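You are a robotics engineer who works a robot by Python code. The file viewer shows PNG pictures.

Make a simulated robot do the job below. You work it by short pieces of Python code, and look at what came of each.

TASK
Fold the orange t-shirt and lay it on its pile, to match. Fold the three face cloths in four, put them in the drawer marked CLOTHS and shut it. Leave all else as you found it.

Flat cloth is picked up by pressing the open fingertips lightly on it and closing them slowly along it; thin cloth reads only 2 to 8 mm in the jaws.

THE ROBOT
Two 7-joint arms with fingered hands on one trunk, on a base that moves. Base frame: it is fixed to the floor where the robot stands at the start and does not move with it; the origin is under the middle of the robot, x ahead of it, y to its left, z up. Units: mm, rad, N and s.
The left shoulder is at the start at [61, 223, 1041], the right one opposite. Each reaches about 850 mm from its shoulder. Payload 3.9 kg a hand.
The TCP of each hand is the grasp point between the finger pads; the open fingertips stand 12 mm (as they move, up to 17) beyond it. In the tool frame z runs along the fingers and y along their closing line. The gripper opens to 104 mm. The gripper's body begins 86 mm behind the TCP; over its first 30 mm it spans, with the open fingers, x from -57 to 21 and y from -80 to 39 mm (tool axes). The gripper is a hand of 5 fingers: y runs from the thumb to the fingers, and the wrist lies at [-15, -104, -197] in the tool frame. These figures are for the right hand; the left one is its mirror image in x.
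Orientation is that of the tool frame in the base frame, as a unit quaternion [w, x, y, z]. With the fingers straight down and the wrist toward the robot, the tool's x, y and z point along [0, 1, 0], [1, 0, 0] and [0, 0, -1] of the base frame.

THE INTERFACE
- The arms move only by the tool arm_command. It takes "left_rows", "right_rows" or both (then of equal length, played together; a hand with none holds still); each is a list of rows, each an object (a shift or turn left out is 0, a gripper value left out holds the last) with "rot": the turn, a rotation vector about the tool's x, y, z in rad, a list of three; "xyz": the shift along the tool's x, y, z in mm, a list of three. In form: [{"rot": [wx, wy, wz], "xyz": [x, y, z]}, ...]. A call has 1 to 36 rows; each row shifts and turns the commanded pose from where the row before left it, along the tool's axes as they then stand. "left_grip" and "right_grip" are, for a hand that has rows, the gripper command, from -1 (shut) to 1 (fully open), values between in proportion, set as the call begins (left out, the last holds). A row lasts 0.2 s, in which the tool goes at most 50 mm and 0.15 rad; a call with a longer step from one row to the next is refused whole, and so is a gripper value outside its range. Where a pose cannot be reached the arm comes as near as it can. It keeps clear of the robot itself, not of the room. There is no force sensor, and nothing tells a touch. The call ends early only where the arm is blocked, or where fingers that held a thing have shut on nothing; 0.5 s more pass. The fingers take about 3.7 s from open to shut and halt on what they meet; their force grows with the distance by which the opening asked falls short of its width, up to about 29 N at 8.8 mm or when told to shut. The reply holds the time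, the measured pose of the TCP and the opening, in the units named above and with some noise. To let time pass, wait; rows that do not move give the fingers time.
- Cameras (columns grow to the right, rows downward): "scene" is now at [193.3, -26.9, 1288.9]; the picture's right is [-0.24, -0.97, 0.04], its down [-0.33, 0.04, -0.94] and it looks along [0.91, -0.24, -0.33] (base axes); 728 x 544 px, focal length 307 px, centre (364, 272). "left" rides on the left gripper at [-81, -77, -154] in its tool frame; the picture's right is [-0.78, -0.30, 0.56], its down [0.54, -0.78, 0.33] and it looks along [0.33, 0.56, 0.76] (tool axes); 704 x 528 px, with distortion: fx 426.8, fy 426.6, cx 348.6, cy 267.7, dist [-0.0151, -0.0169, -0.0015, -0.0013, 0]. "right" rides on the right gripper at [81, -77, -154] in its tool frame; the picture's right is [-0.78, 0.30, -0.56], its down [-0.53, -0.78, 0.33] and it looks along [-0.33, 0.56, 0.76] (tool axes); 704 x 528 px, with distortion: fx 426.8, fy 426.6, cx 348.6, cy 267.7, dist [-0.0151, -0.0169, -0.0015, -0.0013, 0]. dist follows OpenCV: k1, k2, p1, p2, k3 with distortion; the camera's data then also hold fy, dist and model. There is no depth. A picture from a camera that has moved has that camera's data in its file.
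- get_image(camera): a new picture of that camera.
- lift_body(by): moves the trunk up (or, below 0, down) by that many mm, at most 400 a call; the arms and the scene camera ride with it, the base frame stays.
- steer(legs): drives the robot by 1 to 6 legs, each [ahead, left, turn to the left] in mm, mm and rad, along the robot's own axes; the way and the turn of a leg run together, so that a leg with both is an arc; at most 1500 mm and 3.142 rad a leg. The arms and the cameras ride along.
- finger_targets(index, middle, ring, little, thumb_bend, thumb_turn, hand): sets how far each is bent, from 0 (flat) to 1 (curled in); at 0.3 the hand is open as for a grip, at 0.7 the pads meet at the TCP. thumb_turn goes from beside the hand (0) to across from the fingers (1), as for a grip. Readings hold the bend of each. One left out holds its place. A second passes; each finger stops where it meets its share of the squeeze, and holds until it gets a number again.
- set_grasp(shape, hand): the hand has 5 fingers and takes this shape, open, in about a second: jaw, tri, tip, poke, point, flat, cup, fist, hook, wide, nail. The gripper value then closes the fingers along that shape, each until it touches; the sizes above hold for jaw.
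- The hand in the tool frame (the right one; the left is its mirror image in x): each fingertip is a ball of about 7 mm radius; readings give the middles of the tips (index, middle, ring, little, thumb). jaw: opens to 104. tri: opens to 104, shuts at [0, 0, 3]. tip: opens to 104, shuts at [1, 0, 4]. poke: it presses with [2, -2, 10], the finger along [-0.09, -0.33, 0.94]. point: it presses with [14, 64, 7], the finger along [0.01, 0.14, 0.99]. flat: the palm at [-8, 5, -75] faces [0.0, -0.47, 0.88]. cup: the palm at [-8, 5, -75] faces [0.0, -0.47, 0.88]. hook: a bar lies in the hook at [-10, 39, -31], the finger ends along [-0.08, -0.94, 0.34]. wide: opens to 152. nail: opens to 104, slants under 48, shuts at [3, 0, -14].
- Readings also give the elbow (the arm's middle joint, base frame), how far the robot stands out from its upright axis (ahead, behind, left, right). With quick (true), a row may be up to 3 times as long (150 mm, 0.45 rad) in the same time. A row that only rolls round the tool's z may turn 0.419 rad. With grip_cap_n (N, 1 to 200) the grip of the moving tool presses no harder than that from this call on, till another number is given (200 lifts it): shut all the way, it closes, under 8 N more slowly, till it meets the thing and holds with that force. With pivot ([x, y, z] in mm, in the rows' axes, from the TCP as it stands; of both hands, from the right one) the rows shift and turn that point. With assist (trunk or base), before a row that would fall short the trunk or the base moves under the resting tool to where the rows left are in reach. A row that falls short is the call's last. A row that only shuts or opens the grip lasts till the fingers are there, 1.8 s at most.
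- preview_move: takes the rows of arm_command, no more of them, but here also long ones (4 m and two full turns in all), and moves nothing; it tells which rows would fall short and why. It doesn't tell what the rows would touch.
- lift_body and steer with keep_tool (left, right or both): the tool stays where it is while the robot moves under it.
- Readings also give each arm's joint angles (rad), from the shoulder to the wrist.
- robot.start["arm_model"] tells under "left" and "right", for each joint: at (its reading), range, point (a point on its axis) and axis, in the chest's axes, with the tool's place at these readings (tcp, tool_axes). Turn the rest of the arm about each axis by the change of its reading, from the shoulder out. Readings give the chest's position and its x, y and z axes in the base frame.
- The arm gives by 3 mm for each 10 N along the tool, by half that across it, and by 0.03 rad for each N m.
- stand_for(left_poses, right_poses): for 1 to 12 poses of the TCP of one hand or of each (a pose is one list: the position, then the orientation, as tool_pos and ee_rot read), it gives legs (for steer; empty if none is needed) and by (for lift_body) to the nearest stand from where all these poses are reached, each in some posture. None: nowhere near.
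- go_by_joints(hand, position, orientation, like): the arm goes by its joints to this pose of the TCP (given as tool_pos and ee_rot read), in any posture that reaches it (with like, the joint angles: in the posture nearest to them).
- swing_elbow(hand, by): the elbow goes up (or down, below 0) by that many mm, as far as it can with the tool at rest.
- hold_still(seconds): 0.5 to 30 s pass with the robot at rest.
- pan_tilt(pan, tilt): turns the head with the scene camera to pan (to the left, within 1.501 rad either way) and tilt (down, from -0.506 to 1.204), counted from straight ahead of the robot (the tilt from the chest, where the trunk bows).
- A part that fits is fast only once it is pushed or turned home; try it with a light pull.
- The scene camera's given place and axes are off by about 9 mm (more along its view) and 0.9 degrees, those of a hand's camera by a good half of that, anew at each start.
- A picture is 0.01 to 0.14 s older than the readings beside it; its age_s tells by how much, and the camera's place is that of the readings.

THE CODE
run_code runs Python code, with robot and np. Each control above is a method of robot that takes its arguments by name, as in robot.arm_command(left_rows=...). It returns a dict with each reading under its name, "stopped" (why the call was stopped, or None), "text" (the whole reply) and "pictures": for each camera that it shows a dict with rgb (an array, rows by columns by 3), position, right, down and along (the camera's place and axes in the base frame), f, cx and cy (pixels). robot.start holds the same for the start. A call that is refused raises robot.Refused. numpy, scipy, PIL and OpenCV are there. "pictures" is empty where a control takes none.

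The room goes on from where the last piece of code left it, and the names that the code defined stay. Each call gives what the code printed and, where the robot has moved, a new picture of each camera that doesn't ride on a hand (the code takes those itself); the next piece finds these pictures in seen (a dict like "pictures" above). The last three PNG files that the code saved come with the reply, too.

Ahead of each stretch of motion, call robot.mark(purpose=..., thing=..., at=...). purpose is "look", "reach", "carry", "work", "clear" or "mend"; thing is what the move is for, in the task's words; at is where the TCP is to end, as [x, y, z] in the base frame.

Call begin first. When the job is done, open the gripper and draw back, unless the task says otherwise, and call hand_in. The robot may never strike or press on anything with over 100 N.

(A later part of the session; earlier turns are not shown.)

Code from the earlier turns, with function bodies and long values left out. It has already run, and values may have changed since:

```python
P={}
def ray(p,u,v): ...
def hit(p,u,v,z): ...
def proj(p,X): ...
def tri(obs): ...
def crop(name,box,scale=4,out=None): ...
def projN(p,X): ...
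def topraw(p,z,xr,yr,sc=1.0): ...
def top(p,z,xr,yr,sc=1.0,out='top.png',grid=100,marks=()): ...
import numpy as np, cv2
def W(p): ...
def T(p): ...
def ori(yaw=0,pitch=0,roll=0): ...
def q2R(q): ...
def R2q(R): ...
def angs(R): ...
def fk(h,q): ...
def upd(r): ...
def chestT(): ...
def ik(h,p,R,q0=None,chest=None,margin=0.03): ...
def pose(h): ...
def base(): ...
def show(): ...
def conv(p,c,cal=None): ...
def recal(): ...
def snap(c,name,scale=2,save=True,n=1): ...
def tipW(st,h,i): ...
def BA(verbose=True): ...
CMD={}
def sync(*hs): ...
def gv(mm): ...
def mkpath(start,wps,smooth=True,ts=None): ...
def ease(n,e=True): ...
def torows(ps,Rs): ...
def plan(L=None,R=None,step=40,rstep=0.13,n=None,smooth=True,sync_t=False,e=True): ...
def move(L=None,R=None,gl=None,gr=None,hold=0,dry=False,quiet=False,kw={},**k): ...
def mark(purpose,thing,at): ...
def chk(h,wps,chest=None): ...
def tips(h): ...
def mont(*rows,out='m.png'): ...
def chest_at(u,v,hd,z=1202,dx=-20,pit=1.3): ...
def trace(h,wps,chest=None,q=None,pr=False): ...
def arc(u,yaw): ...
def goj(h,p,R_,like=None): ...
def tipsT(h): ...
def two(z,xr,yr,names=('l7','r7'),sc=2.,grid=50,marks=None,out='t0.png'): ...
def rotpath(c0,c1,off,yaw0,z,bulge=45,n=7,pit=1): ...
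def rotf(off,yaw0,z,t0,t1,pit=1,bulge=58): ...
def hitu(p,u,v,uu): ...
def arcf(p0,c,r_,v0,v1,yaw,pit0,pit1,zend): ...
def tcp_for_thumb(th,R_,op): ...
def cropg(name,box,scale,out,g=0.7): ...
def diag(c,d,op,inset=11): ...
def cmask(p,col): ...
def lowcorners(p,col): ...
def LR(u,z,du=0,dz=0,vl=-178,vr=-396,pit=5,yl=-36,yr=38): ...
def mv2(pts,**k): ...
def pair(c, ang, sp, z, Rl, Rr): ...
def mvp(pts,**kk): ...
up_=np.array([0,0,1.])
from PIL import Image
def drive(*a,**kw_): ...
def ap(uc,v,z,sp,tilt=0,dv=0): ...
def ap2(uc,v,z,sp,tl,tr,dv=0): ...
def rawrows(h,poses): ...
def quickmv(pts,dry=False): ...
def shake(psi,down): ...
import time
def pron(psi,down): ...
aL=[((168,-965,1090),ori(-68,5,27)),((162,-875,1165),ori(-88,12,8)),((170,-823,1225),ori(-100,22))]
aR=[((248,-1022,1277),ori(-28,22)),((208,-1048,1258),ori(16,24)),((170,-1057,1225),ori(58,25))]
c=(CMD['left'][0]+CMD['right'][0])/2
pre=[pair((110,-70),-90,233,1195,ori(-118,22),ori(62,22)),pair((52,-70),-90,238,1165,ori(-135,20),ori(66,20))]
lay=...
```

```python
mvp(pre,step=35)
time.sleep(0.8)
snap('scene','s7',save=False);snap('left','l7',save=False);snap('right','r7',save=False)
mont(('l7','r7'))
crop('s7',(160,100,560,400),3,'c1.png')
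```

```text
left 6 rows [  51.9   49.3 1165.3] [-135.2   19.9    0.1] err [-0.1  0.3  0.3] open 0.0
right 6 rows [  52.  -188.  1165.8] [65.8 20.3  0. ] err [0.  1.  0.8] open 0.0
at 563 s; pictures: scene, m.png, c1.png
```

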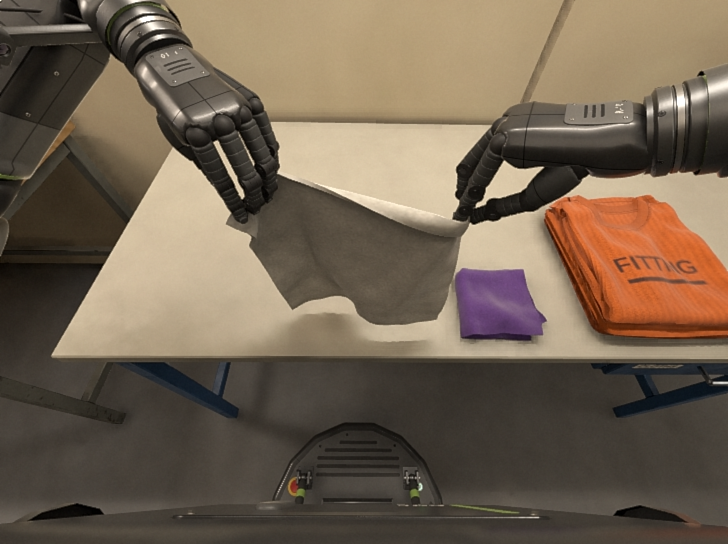

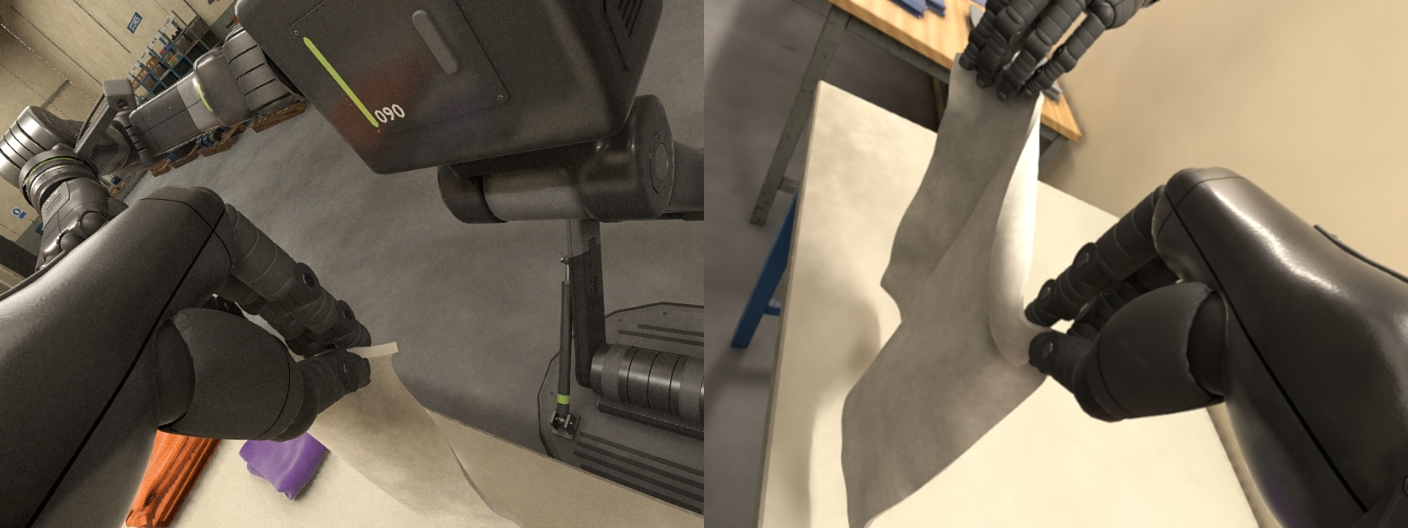

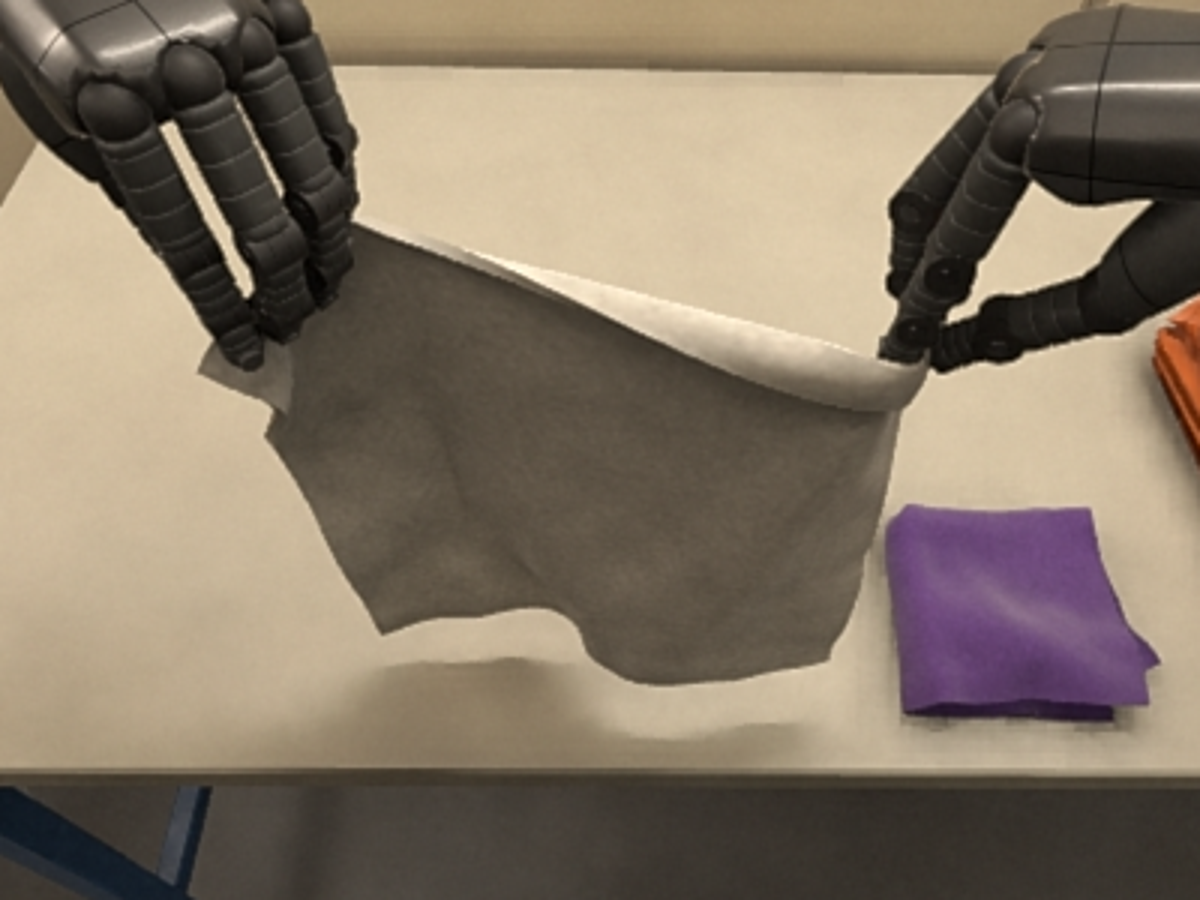

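```python
q=[pair((108,-70),-90,237,1124,ori(-132,17),ori(66,17)),pair((158,-70),-90,236,1064,ori(-124,14),ori(66,15))]
fin=[pair((245,-70),-90,230,965,ori(-100,9),ori(66,10)),pair((332,-70),-90,222,870,ori(-72,4),ori(66,6))]
chk('left',[p[0] for p in q+fin]);chk('right',[p[1] for p in q+fin])
quickmv(q)
snap('scene','s8',save=False)
mvp(fin,step=34)
snap('scene','s7',save=False);snap('left','l7',save=False);snap('right','r7',save=False)
mont(('l7','r7'))
crop('s8',(160,160,560,400),3,'c1.png')
top(P['s7'],845.5,(0,400),(-280,130),sc=2.4,out='t1.png',grid=50)
```

```text
left [ 108.    48.5 1124. ] [-132.   17.    0.] e 0.0 0.000 [1.36, 0.64, -0.95, 1.51, 2.32, -1.82, -1.18]
left [ 158.   48. 1064.] [-124.   14.    0.] e 0.0 0.000 [1.31, 0.61, -1.01, 1.39, 2.16, -1.74, -1.27]
left [245.  45. 965.] [-100.    9.    0.] e 0.0 0.000 [1.23, 0.57, -1.09, 1.2, 1.93, -1.42, -1.22]
left [332.  41. 870.] [-72.   4.  -0.] e 0.0 0.000 [1.18, 0.42, -1.17, 0.91, 1.73, -1.06, -1.01]
right [ 108.  -188.5 1124. ] [66. 17.  0.] e 0.0 0.000 [1.89, 1.15, -1.62, 2.19, 1.92, -0.74, -0.15]
right [ 158. -188. 1064.] [66. 15.  0.] e 0.0 0.000 [1.75, 1.05, -1.68, 2.03, 1.88, -0.67, -0.28]
right [ 245. -185.  965.] [66. 10.  0.] e 0.0 0.000 [1.55, 0.81, -1.7, 1.63, 1.93, -0.66, -0.55]
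right [ 332. -181.  870.] [66.  6.  0.] e 0.0 0.000 [1.34, 0.5, -1.6, 1.02, 2.05, -0.77, -0.92]
left [ 155.5   46.9 1064.9] [-124.5   14.3   -0.1] open 0.0 q [1.3, 0.61, -0.98, 1.4, 2.15, -1.75, -1.25] elb [  13.8  321.6 1131. ]
right [ 156.1 -187.  1065.1] [65.8 15.1  0.2] open 0.0 q [1.78, 1.05, -1.71, 2.05, 1.87, -0.66, -0.26] elb [ -75.8 -573.7 1233. ]
base [-273.1  -73.1   -0.1] chest [-292.6  -76.8 1202.4] pitch 1.3 trunk [-316.0, 75.0] t 566.0 None
left 11 rows [329.4  35.7 870.9] [-73.4   4.1  -0. ] err [-2.6 -5.3  0.9] open 0.0
right 11 rows [ 331.4 -174.9  872.6] [65.7  6.9  0.4] err [-0.6  6.1  2.6] open 0.0
at 569 s; pictures: scene, m.png, c1.png, t1.png
```

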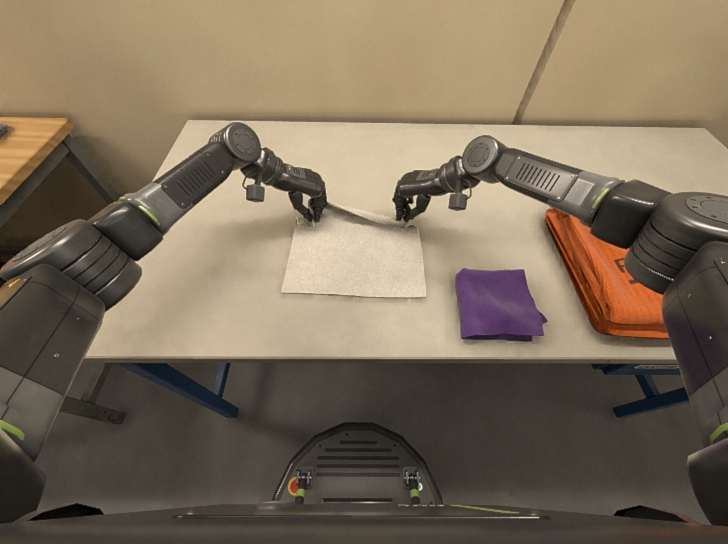

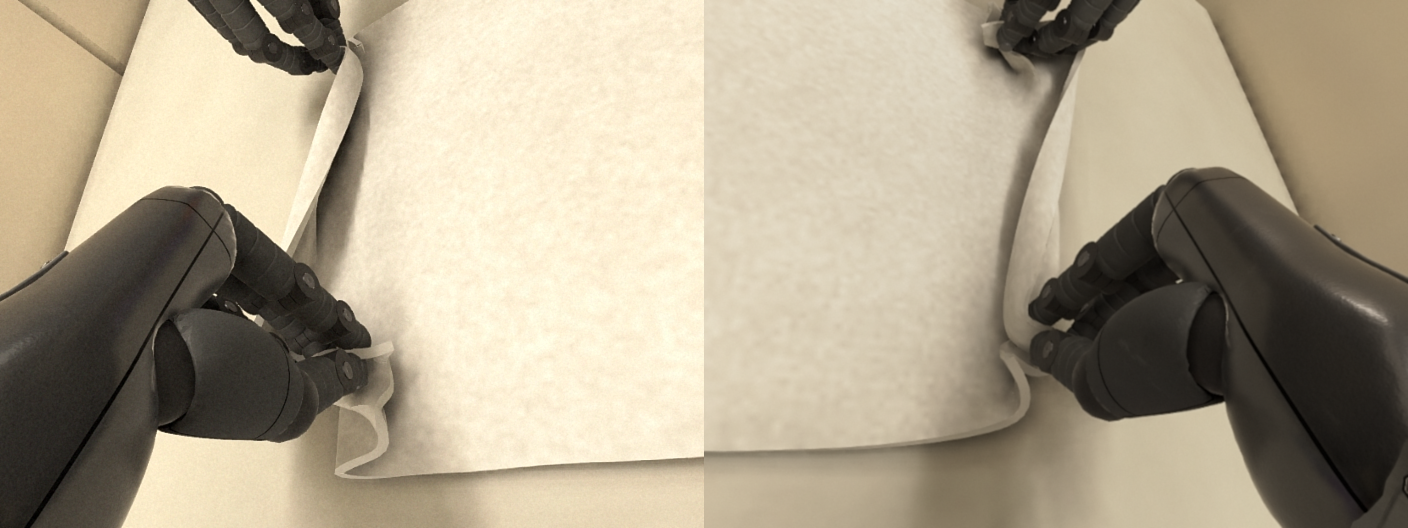

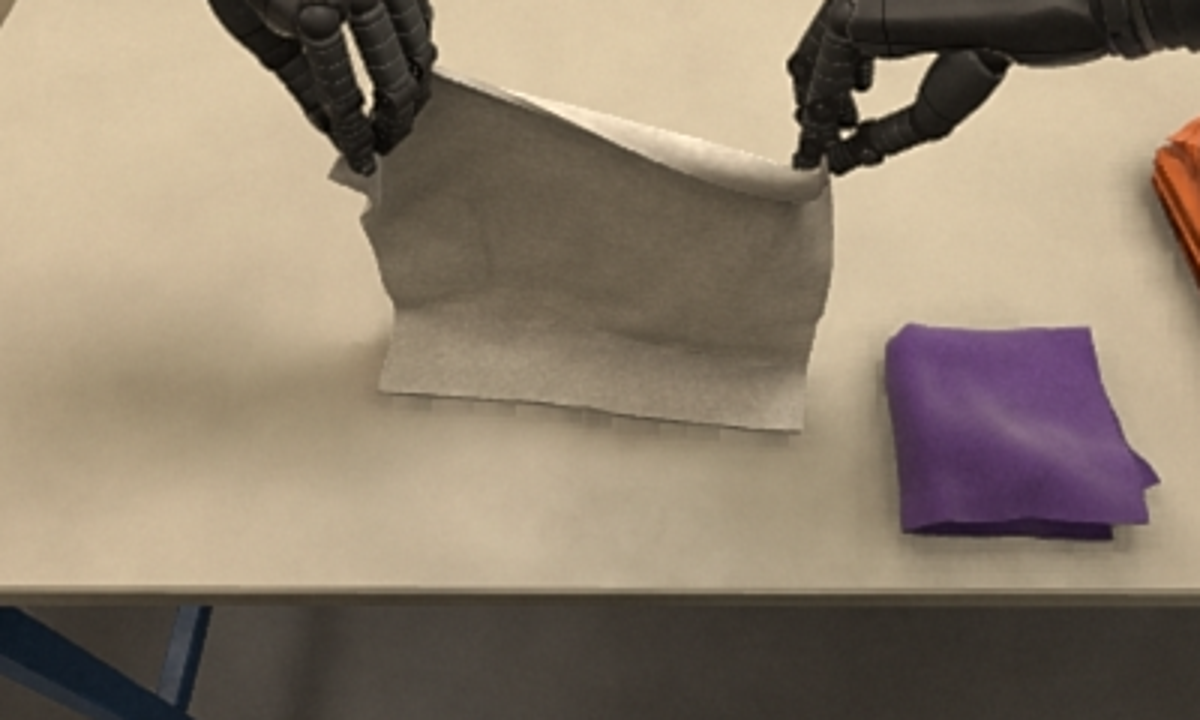

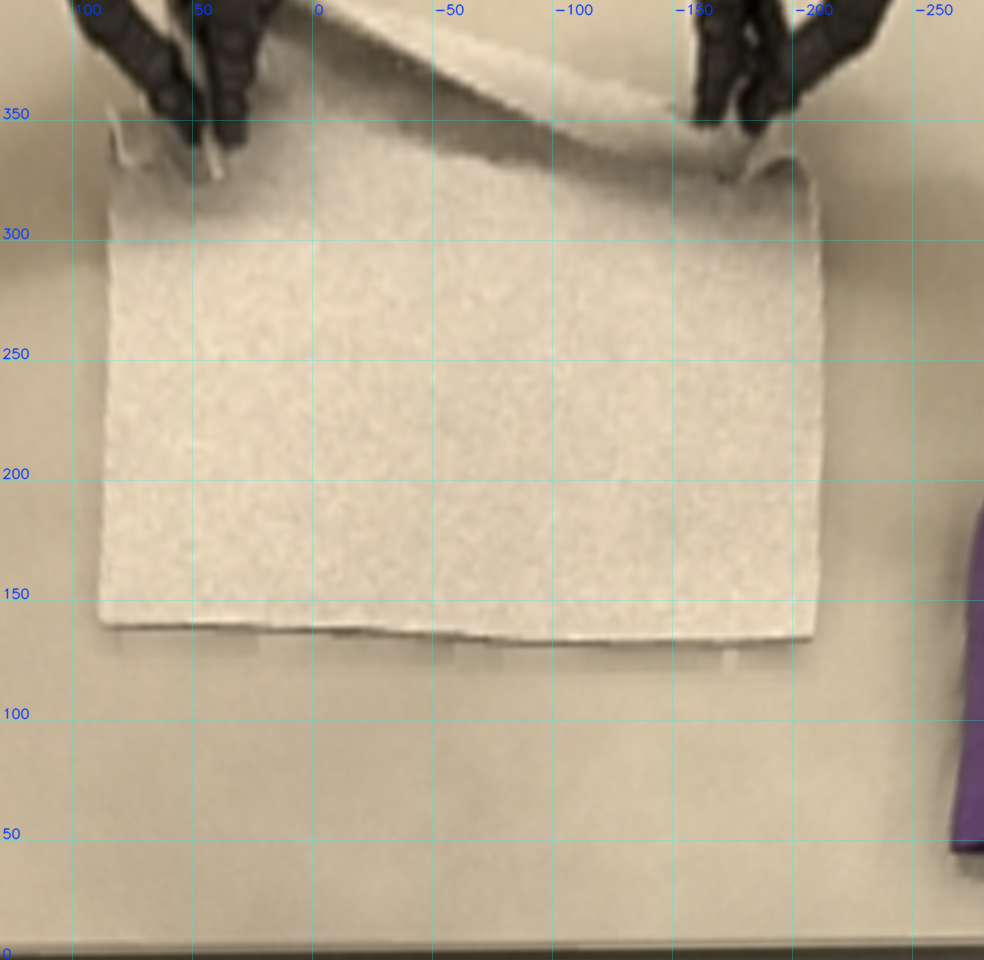

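```python
w=[pair((388,-70),-90,196,868,ori(-52,3),ori(48,4))]
chk('left',[p[0] for p in w]);chk('right',[p[1] for p in w])
mvp(w,step=25)
mvp([pair((394,-70),-90,206,866,ori(-50,2),ori(46,2))],gl=46,gr=46,n=5,e=False)
mark('reach','white face cloth: middle of both side edges',(283,62,900))
mvp([pair((398,-70),-90,215,925,ori(-45,2),ori(42,2)),pair((345,-65),-90,260,950,ori(-20,2),ori(20,2)),pair((280,-62),-90,280,935,ori(0,2),ori(0,2))],step=40)
snap('left','l7',save=False);snap('right','r7',save=False);snap('scene','s7',save=False,n=3)
mont(('l7','r7'))
two(845.5,(100,470),(-250,130),sc=1.8)
top(P['s7'],845.5,(100,470),(-250,130),sc=2.6,out='t1.png',grid=50)
```

```text
left [388.  28. 868.] [-52.   3.  -0.] e 0.0 0.000 [1.22, 0.3, -1.17, 0.76, 1.53, -0.9, -0.67]
right [ 388. -168.  868.] [48.  4. -0.] e 0.0 0.000 [1.42, 0.34, -1.76, 0.84, 1.99, -0.62, -0.56]
left 3 rows [387.3  26.4 868. ] [-52.6   3.    0.2] err [-0.7 -1.6  0. ] open 0.0
right 3 rows [ 388.2 -164.8  868.9] [47.9  4.1  0.5] err [0.2 3.2 0.9] open 0.0
left 5 rows [395.3  33.5 866.7] [-49.8   2.2   0.1] err [1.3 0.5 0.7] open 45.4
right 5 rows [ 395.  -171.8  866.5] [46.1  2.   0.1] err [1.  1.2 0.5] open 46.9
left 9 rows [281.   79.  935.2] [ 0.2  2.4 -0.1] err [1.  1.  0.2] open 45.4
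right 9 rows [ 280.1 -200.4  935.5] [-0.1  2.2 -0.3] err [0.1 1.6 0.5] open 46.9
at 575 s; pictures: scene, m.png, t0.png, t1.png
```

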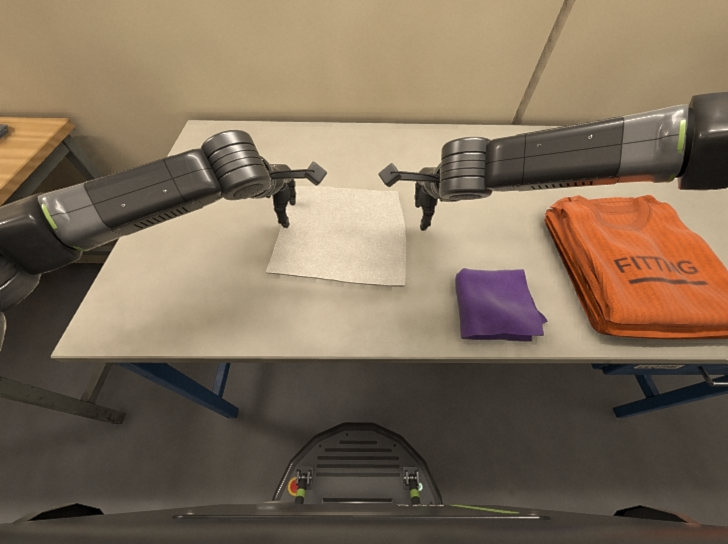

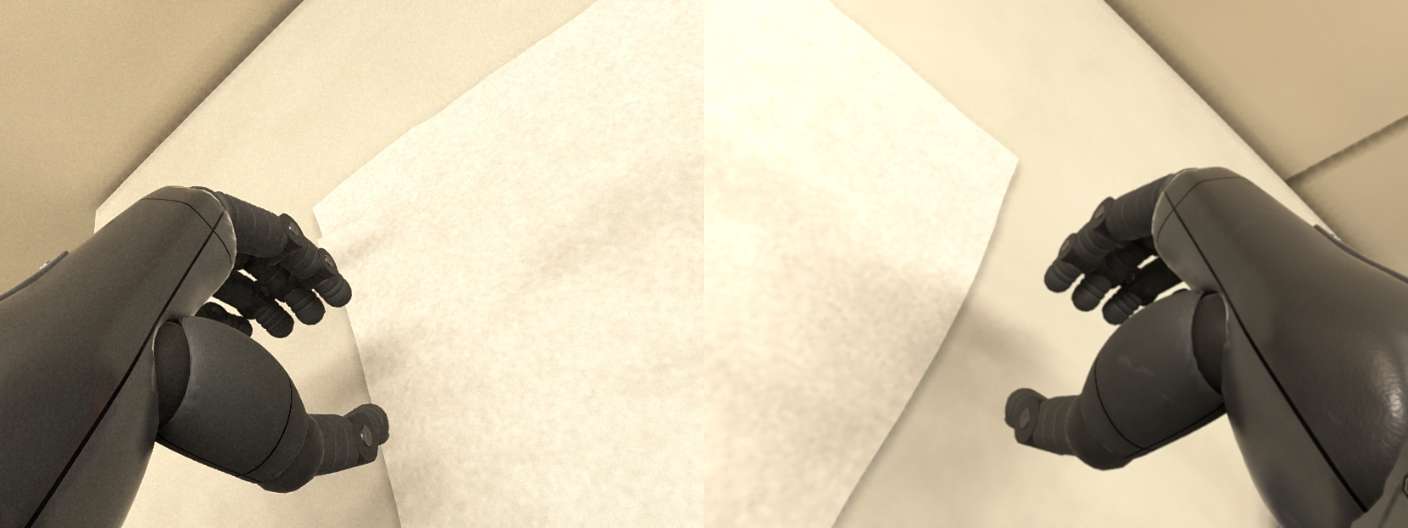

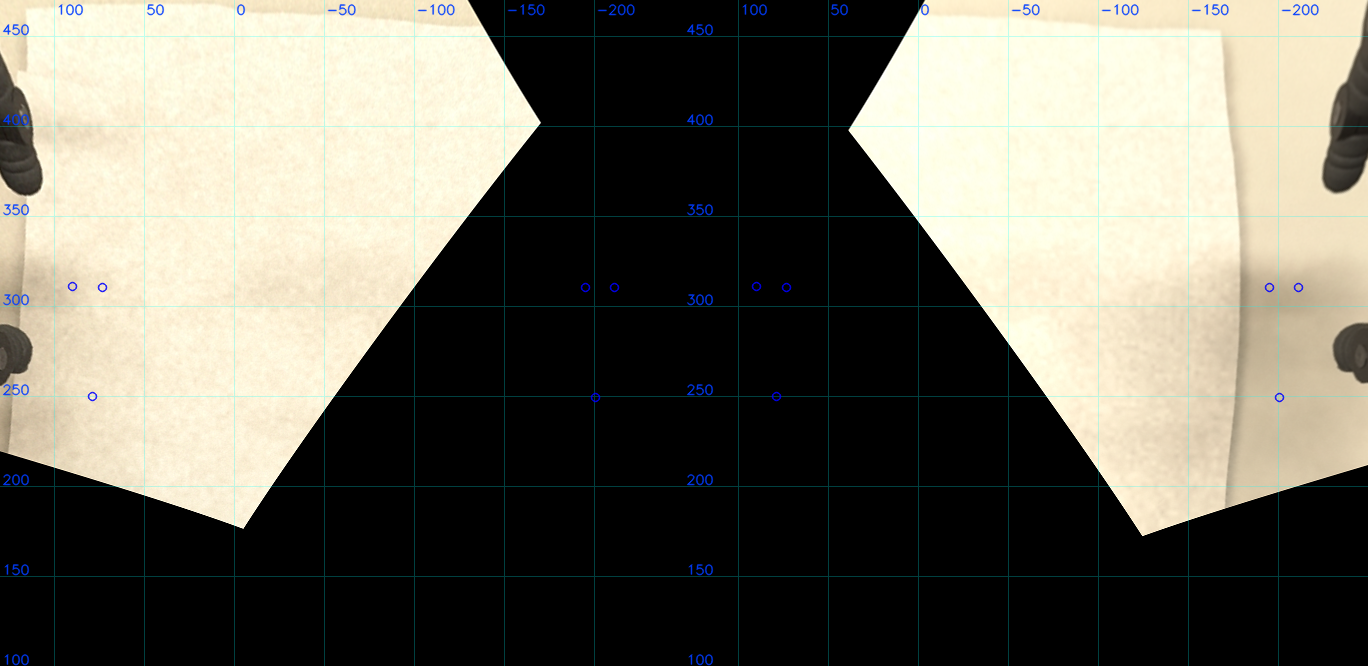

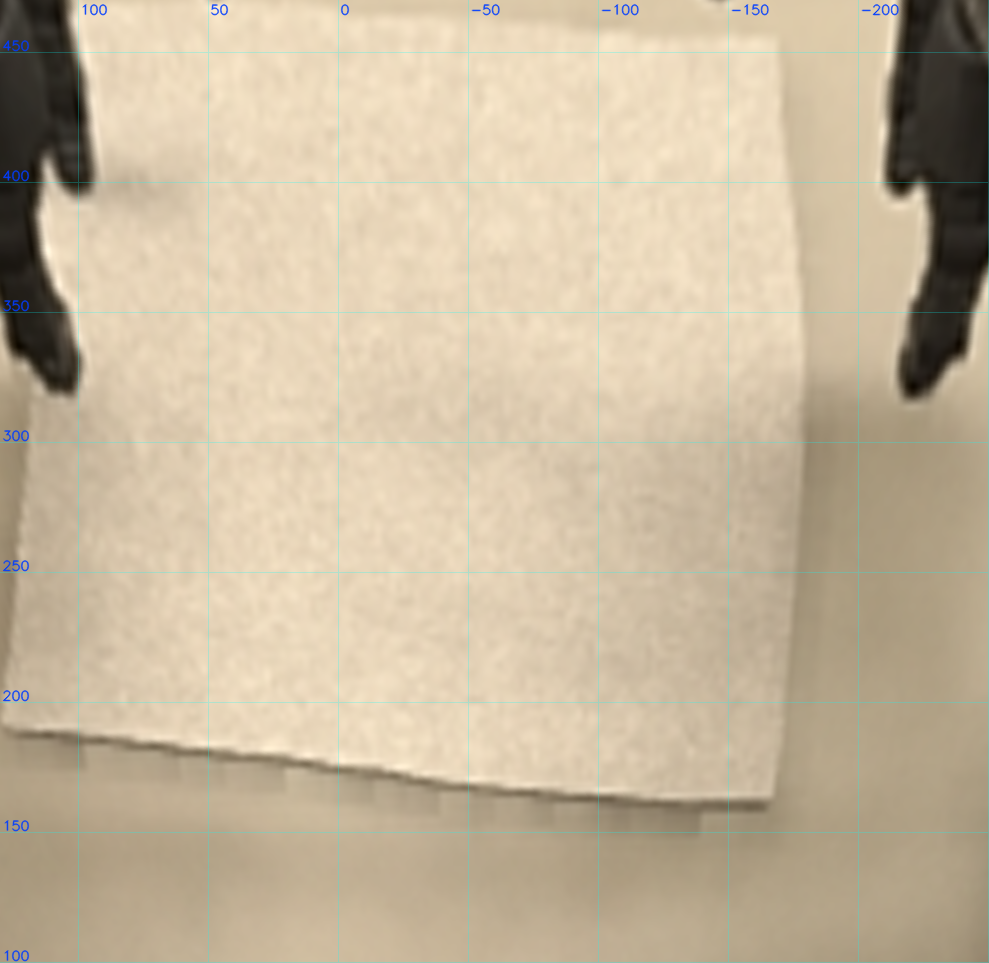

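```python
a=np.radians(-5.7);e1=np.array([np.cos(a),np.sin(a),0]);e2=np.array([np.sin(a),-np.cos(a),0])
pl=np.array([336.5,117,850.6])-e1*2+e2*25; pr=np.array([307,-178,850.6])-e1*2-e2*25
Rm=ori(-5.7,2.6);print(pl,pr)
move(L=[(pl+up_*22,Rm),(pl,Rm)],R=[(pr+up_*22,Rm),(pr,Rm)],step=22)
move(L=[(pl,Rm)],R=[(pr,Rm)],gl=0,gr=0,n=8,e=False,hold=3)
snap('left','l7',save=False);snap('right','r7',save=False);snap('scene','s7',save=False,n=3)
mont(('l7','r7'))
top(P['s7'],845.5,(140,490),(-230,170),sc=2.6,out='t1.png',grid=50)
two(845.5,(140,490),(-230,170),sc=1.7)
print(tipsT('left')[[0,1,4]],tipsT('right')[[0,1,4]])
```

```text
[332.   92.3 850.6] [ 307.5 -152.9  850.6]
left 7 rows [332.3  93.3 855. ] [-5.6  2.7 -0.1] err [0.3 1.  4.4] open 45.6
right 7 rows [ 307.2 -150.6  855. ] [-5.6  2.5  0.2] err [-0.3  2.3  4.4] open 47.2
left 11 rows [333.   91.8 856.8] [-5.6  3.  -0.3] err [ 1.  -0.5  6.2] open 0.0
right 11 rows [ 307.2 -150.1  855.1] [-5.6  2.7  0.2] err [-0.3  2.8  4.5] open 0.0
[[335.7  85.4 853.4]
 [338.6 105.3 853.1]
 [320.1  92.1 853.1]] [[ 311.6 -144.   852.3]
 [ 307.3 -161.2  851.2]
 [ 296.6 -148.9  851.4]]
at 581 s; pictures: scene, m.png, t1.png, t0.png
```

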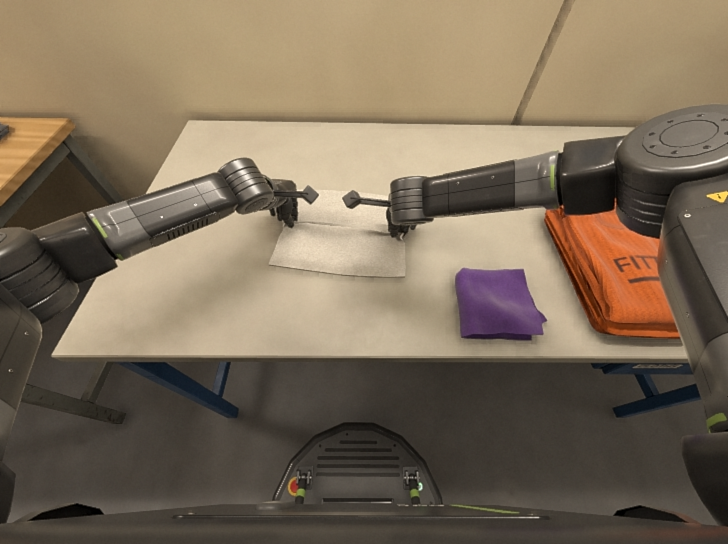

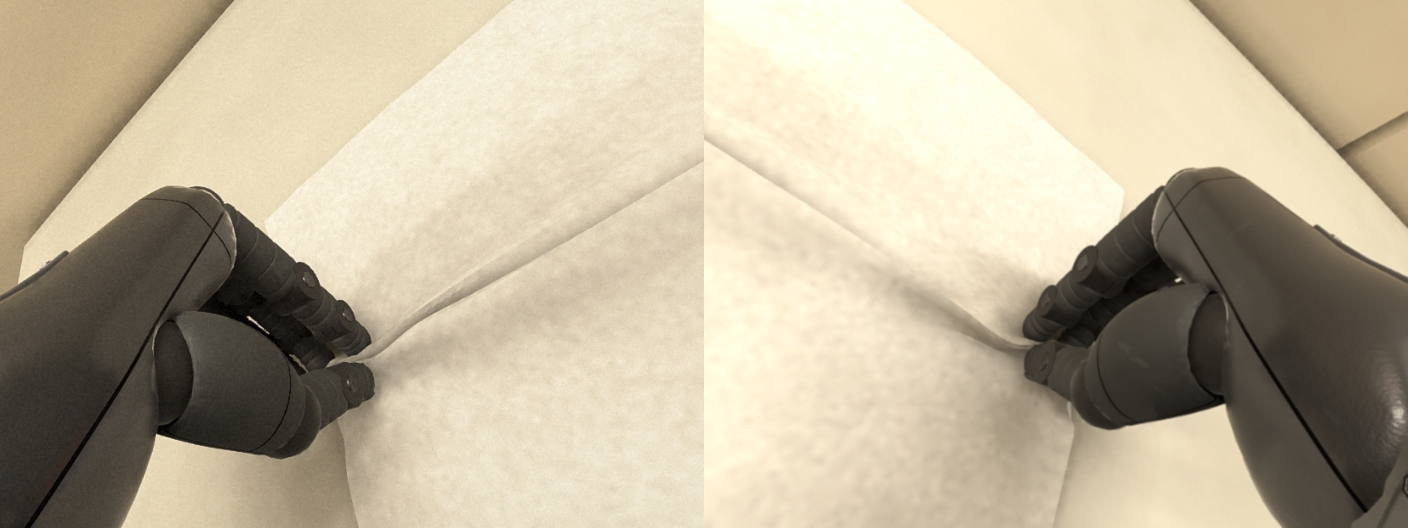

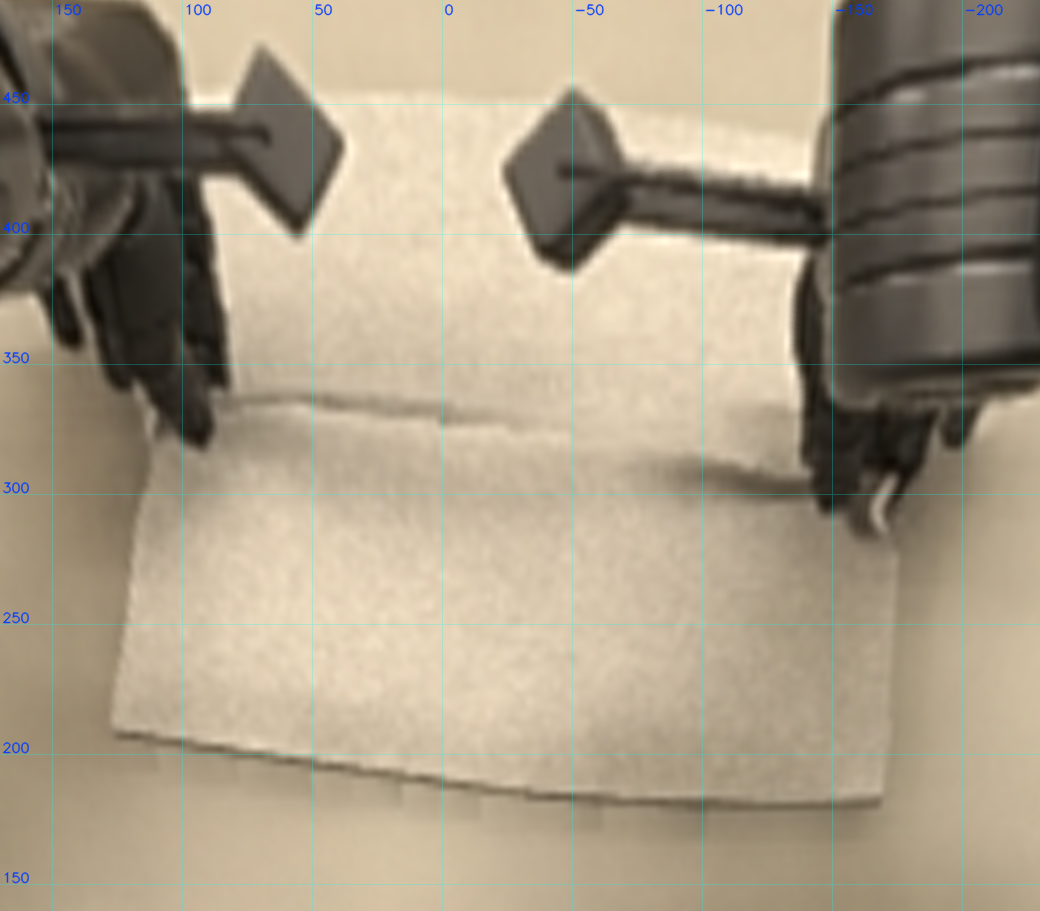

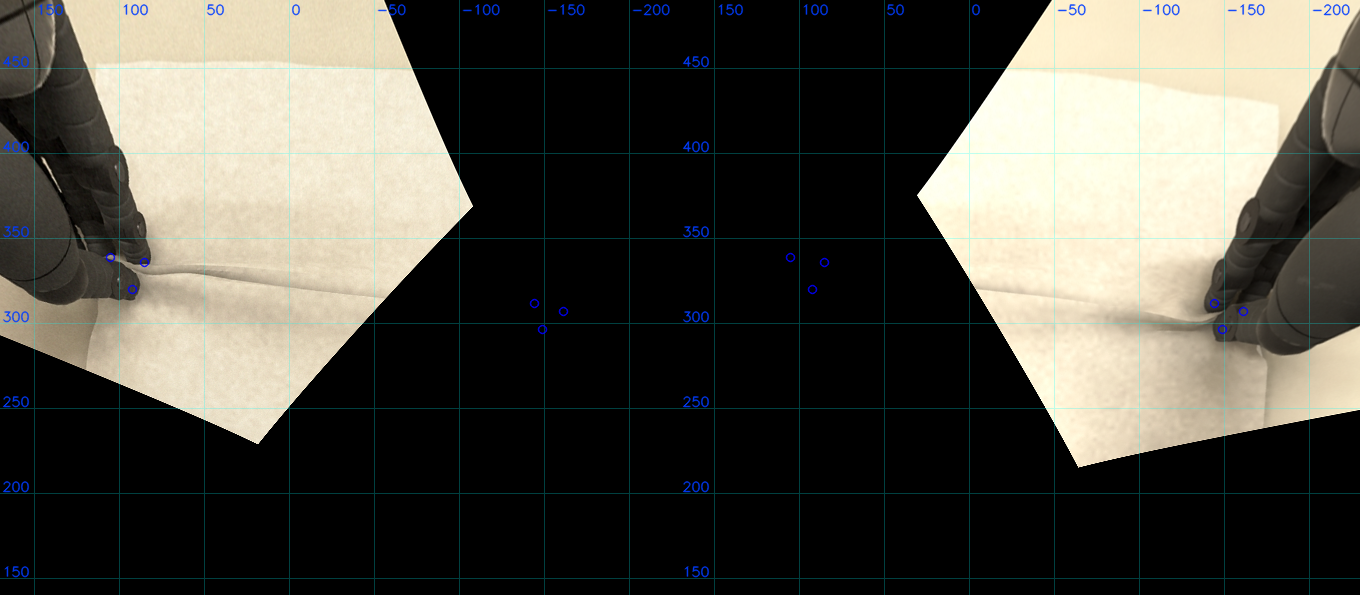

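```python
mark('work','white face cloth: first fold',(222,62,868))
sp=np.linalg.norm(pl-pr);cc=(pl+pr)[:2]/2;print(sp,cc)
mvp([pair(cc+[-8,-2],-95,sp,910,Rm,Rm),pair((215,-48),-92,sp+3,1005,ori(-2,0),ori(-2,0)),pair((66,-60),-90,sp+4,1018,ori(0,-8),ori(0,-8))],step=30)
time.sleep(1.0)
snap('left','l8',save=False);snap('right','r8',save=False);snap('scene','s8',save=False)
mvp([pair((92,-60),-90,sp+5,990,ori(0,-14),ori(0,-14)),pair((159,-60),-90,sp+5,920,ori(0,-24),ori(0,-24)),pair((222,-60),-90,sp+5,868,ori(0,-32),ori(0,-32))],step=24)
snap('left','l7',save=False);snap('right','r7',save=False);snap('scene','s7',save=False,n=3)
mont(('l8','r8'),('l7','r7'))
top(P['s7'],847,(0,280),(-250,130),sc=3,out='t1.png',grid=50)
```

```text
246.47133185098846 [319.8 -30.3]
left 16 rows [  66.4   65.4 1017.8] [-0.1 -7.9 -0.1] err [ 0.4  0.2 -0.2] open 0.0
right 16 rows [  66.7 -183.3 1017.7] [-0.2 -7.8  0.2] err [ 0.7  2.  -0.3] open 0.0
left 11 rows [222.6  66.  868.6] [  0.2 -31.7  -0.1] err [0.6 0.2 0.6] open 0.0
right 11 rows [ 222.  -183.4  867.9] [ -0.1 -32.3   0.1] err [ 0.   2.3 -0.1] open 0.0
at 590 s; pictures: scene, m.png, t1.png
```

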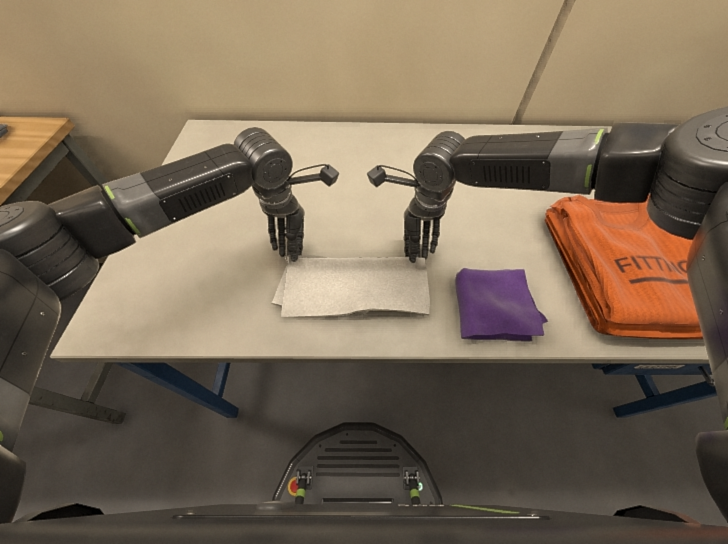

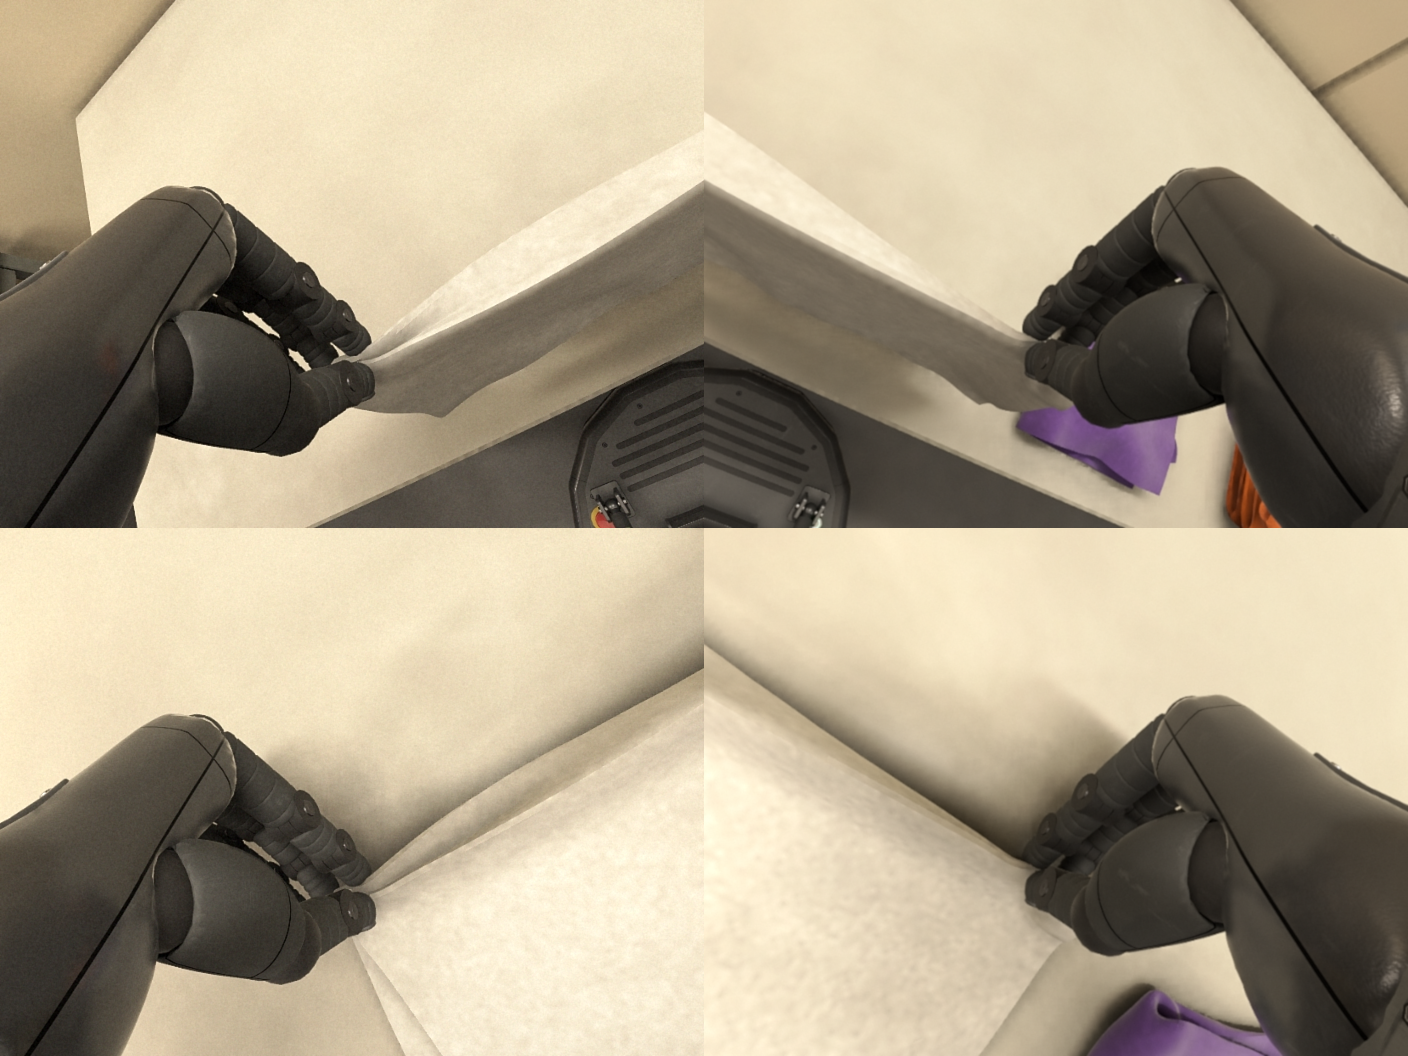

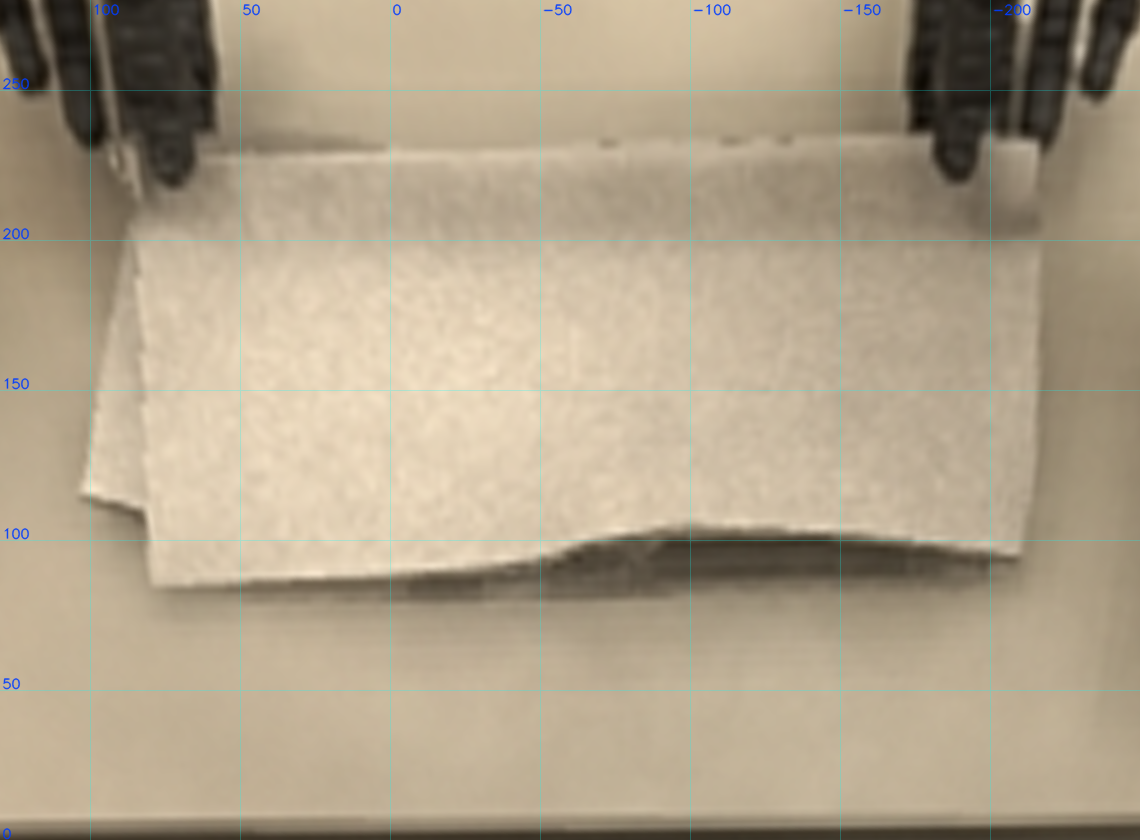

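```python
snap('scene','s7',save=False,n=6)
im=P['s7']['rgb'][245:330,260:445].astype(float)
im=np.clip((im-60)*1.5,0,255).astype(np.uint8)
Image.fromarray(im).resize((185*7,85*7),Image.BICUBIC).save('c1.png')
crop('s8',(250,230,460,350),6,'c2.png')
```

```text
at 590 s; pictures: c1.png, c2.png
```

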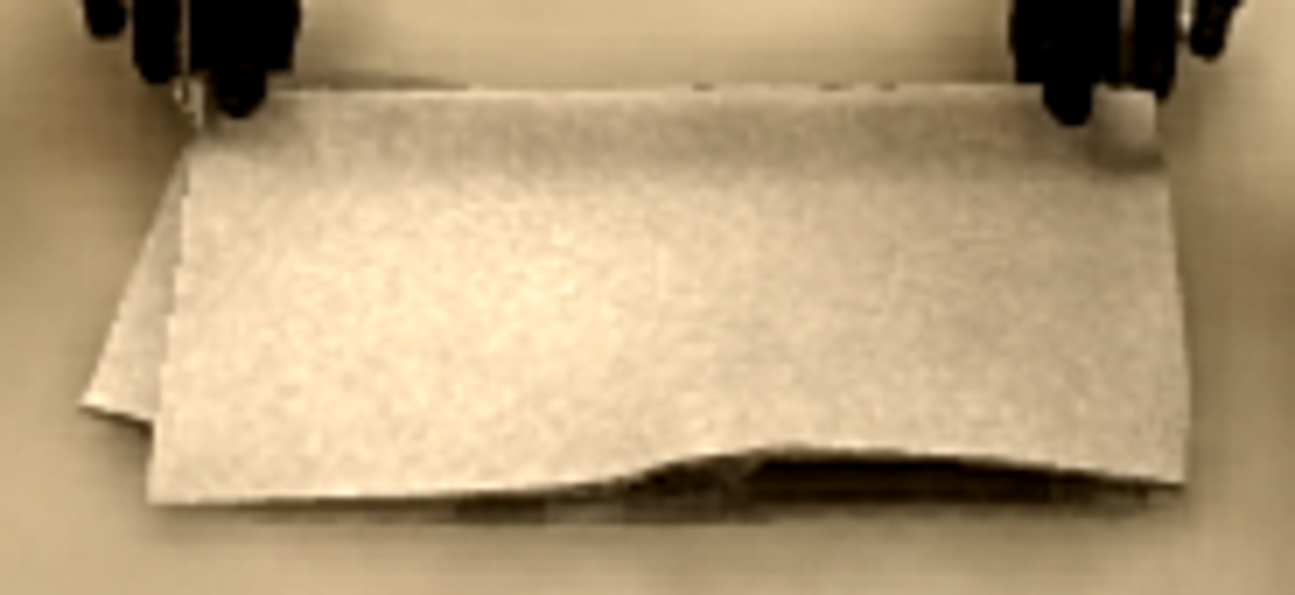

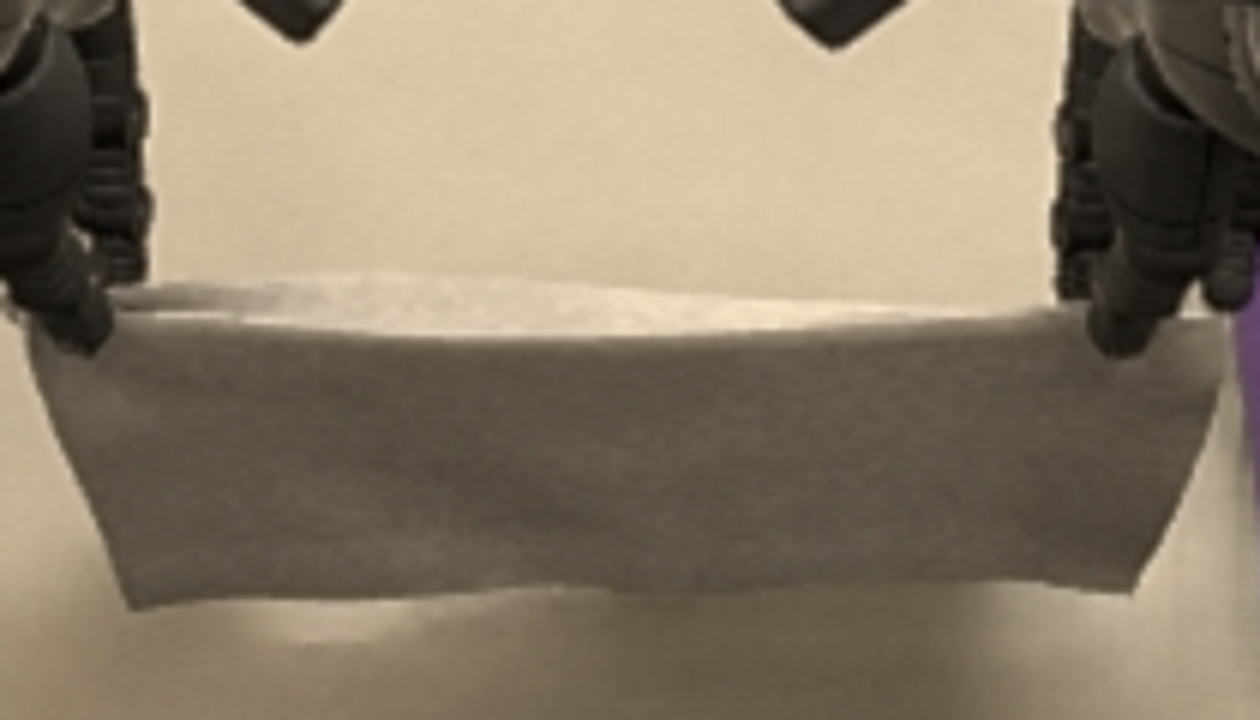

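```python
mark('mend','white face cloth: bottom edge curled under',(222,66,868))
s2=sp+6
mvp([pair((170,-60),-90,s2,945,ori(0,-32),ori(0,-32)),pair((110,-60),-90,s2,1000,ori(0,-34),ori(0,-34)),pair((68,-60),-90,s2,1006,ori(0,-36),ori(0,-36))],step=28)
time.sleep(1.5)
snap('left','l8',save=False);snap('right','r8',save=False);snap('scene','s8',save=False)
mont(('l8','r8'))
crop('s8',(250,230,460,350),6,'c2.png')
```

```text
left 11 rows [  68.1   66.6 1005.8] [  0.3 -35.8  -0.1] err [ 0.1  0.4 -0.2] open 0.0
right 11 rows [  68.5 -184.8 1005.7] [ -0.1 -35.9   0. ] err [ 0.5  1.5 -0.3] open 0.0
at 594 s; pictures: scene, m.png, c2.png
```

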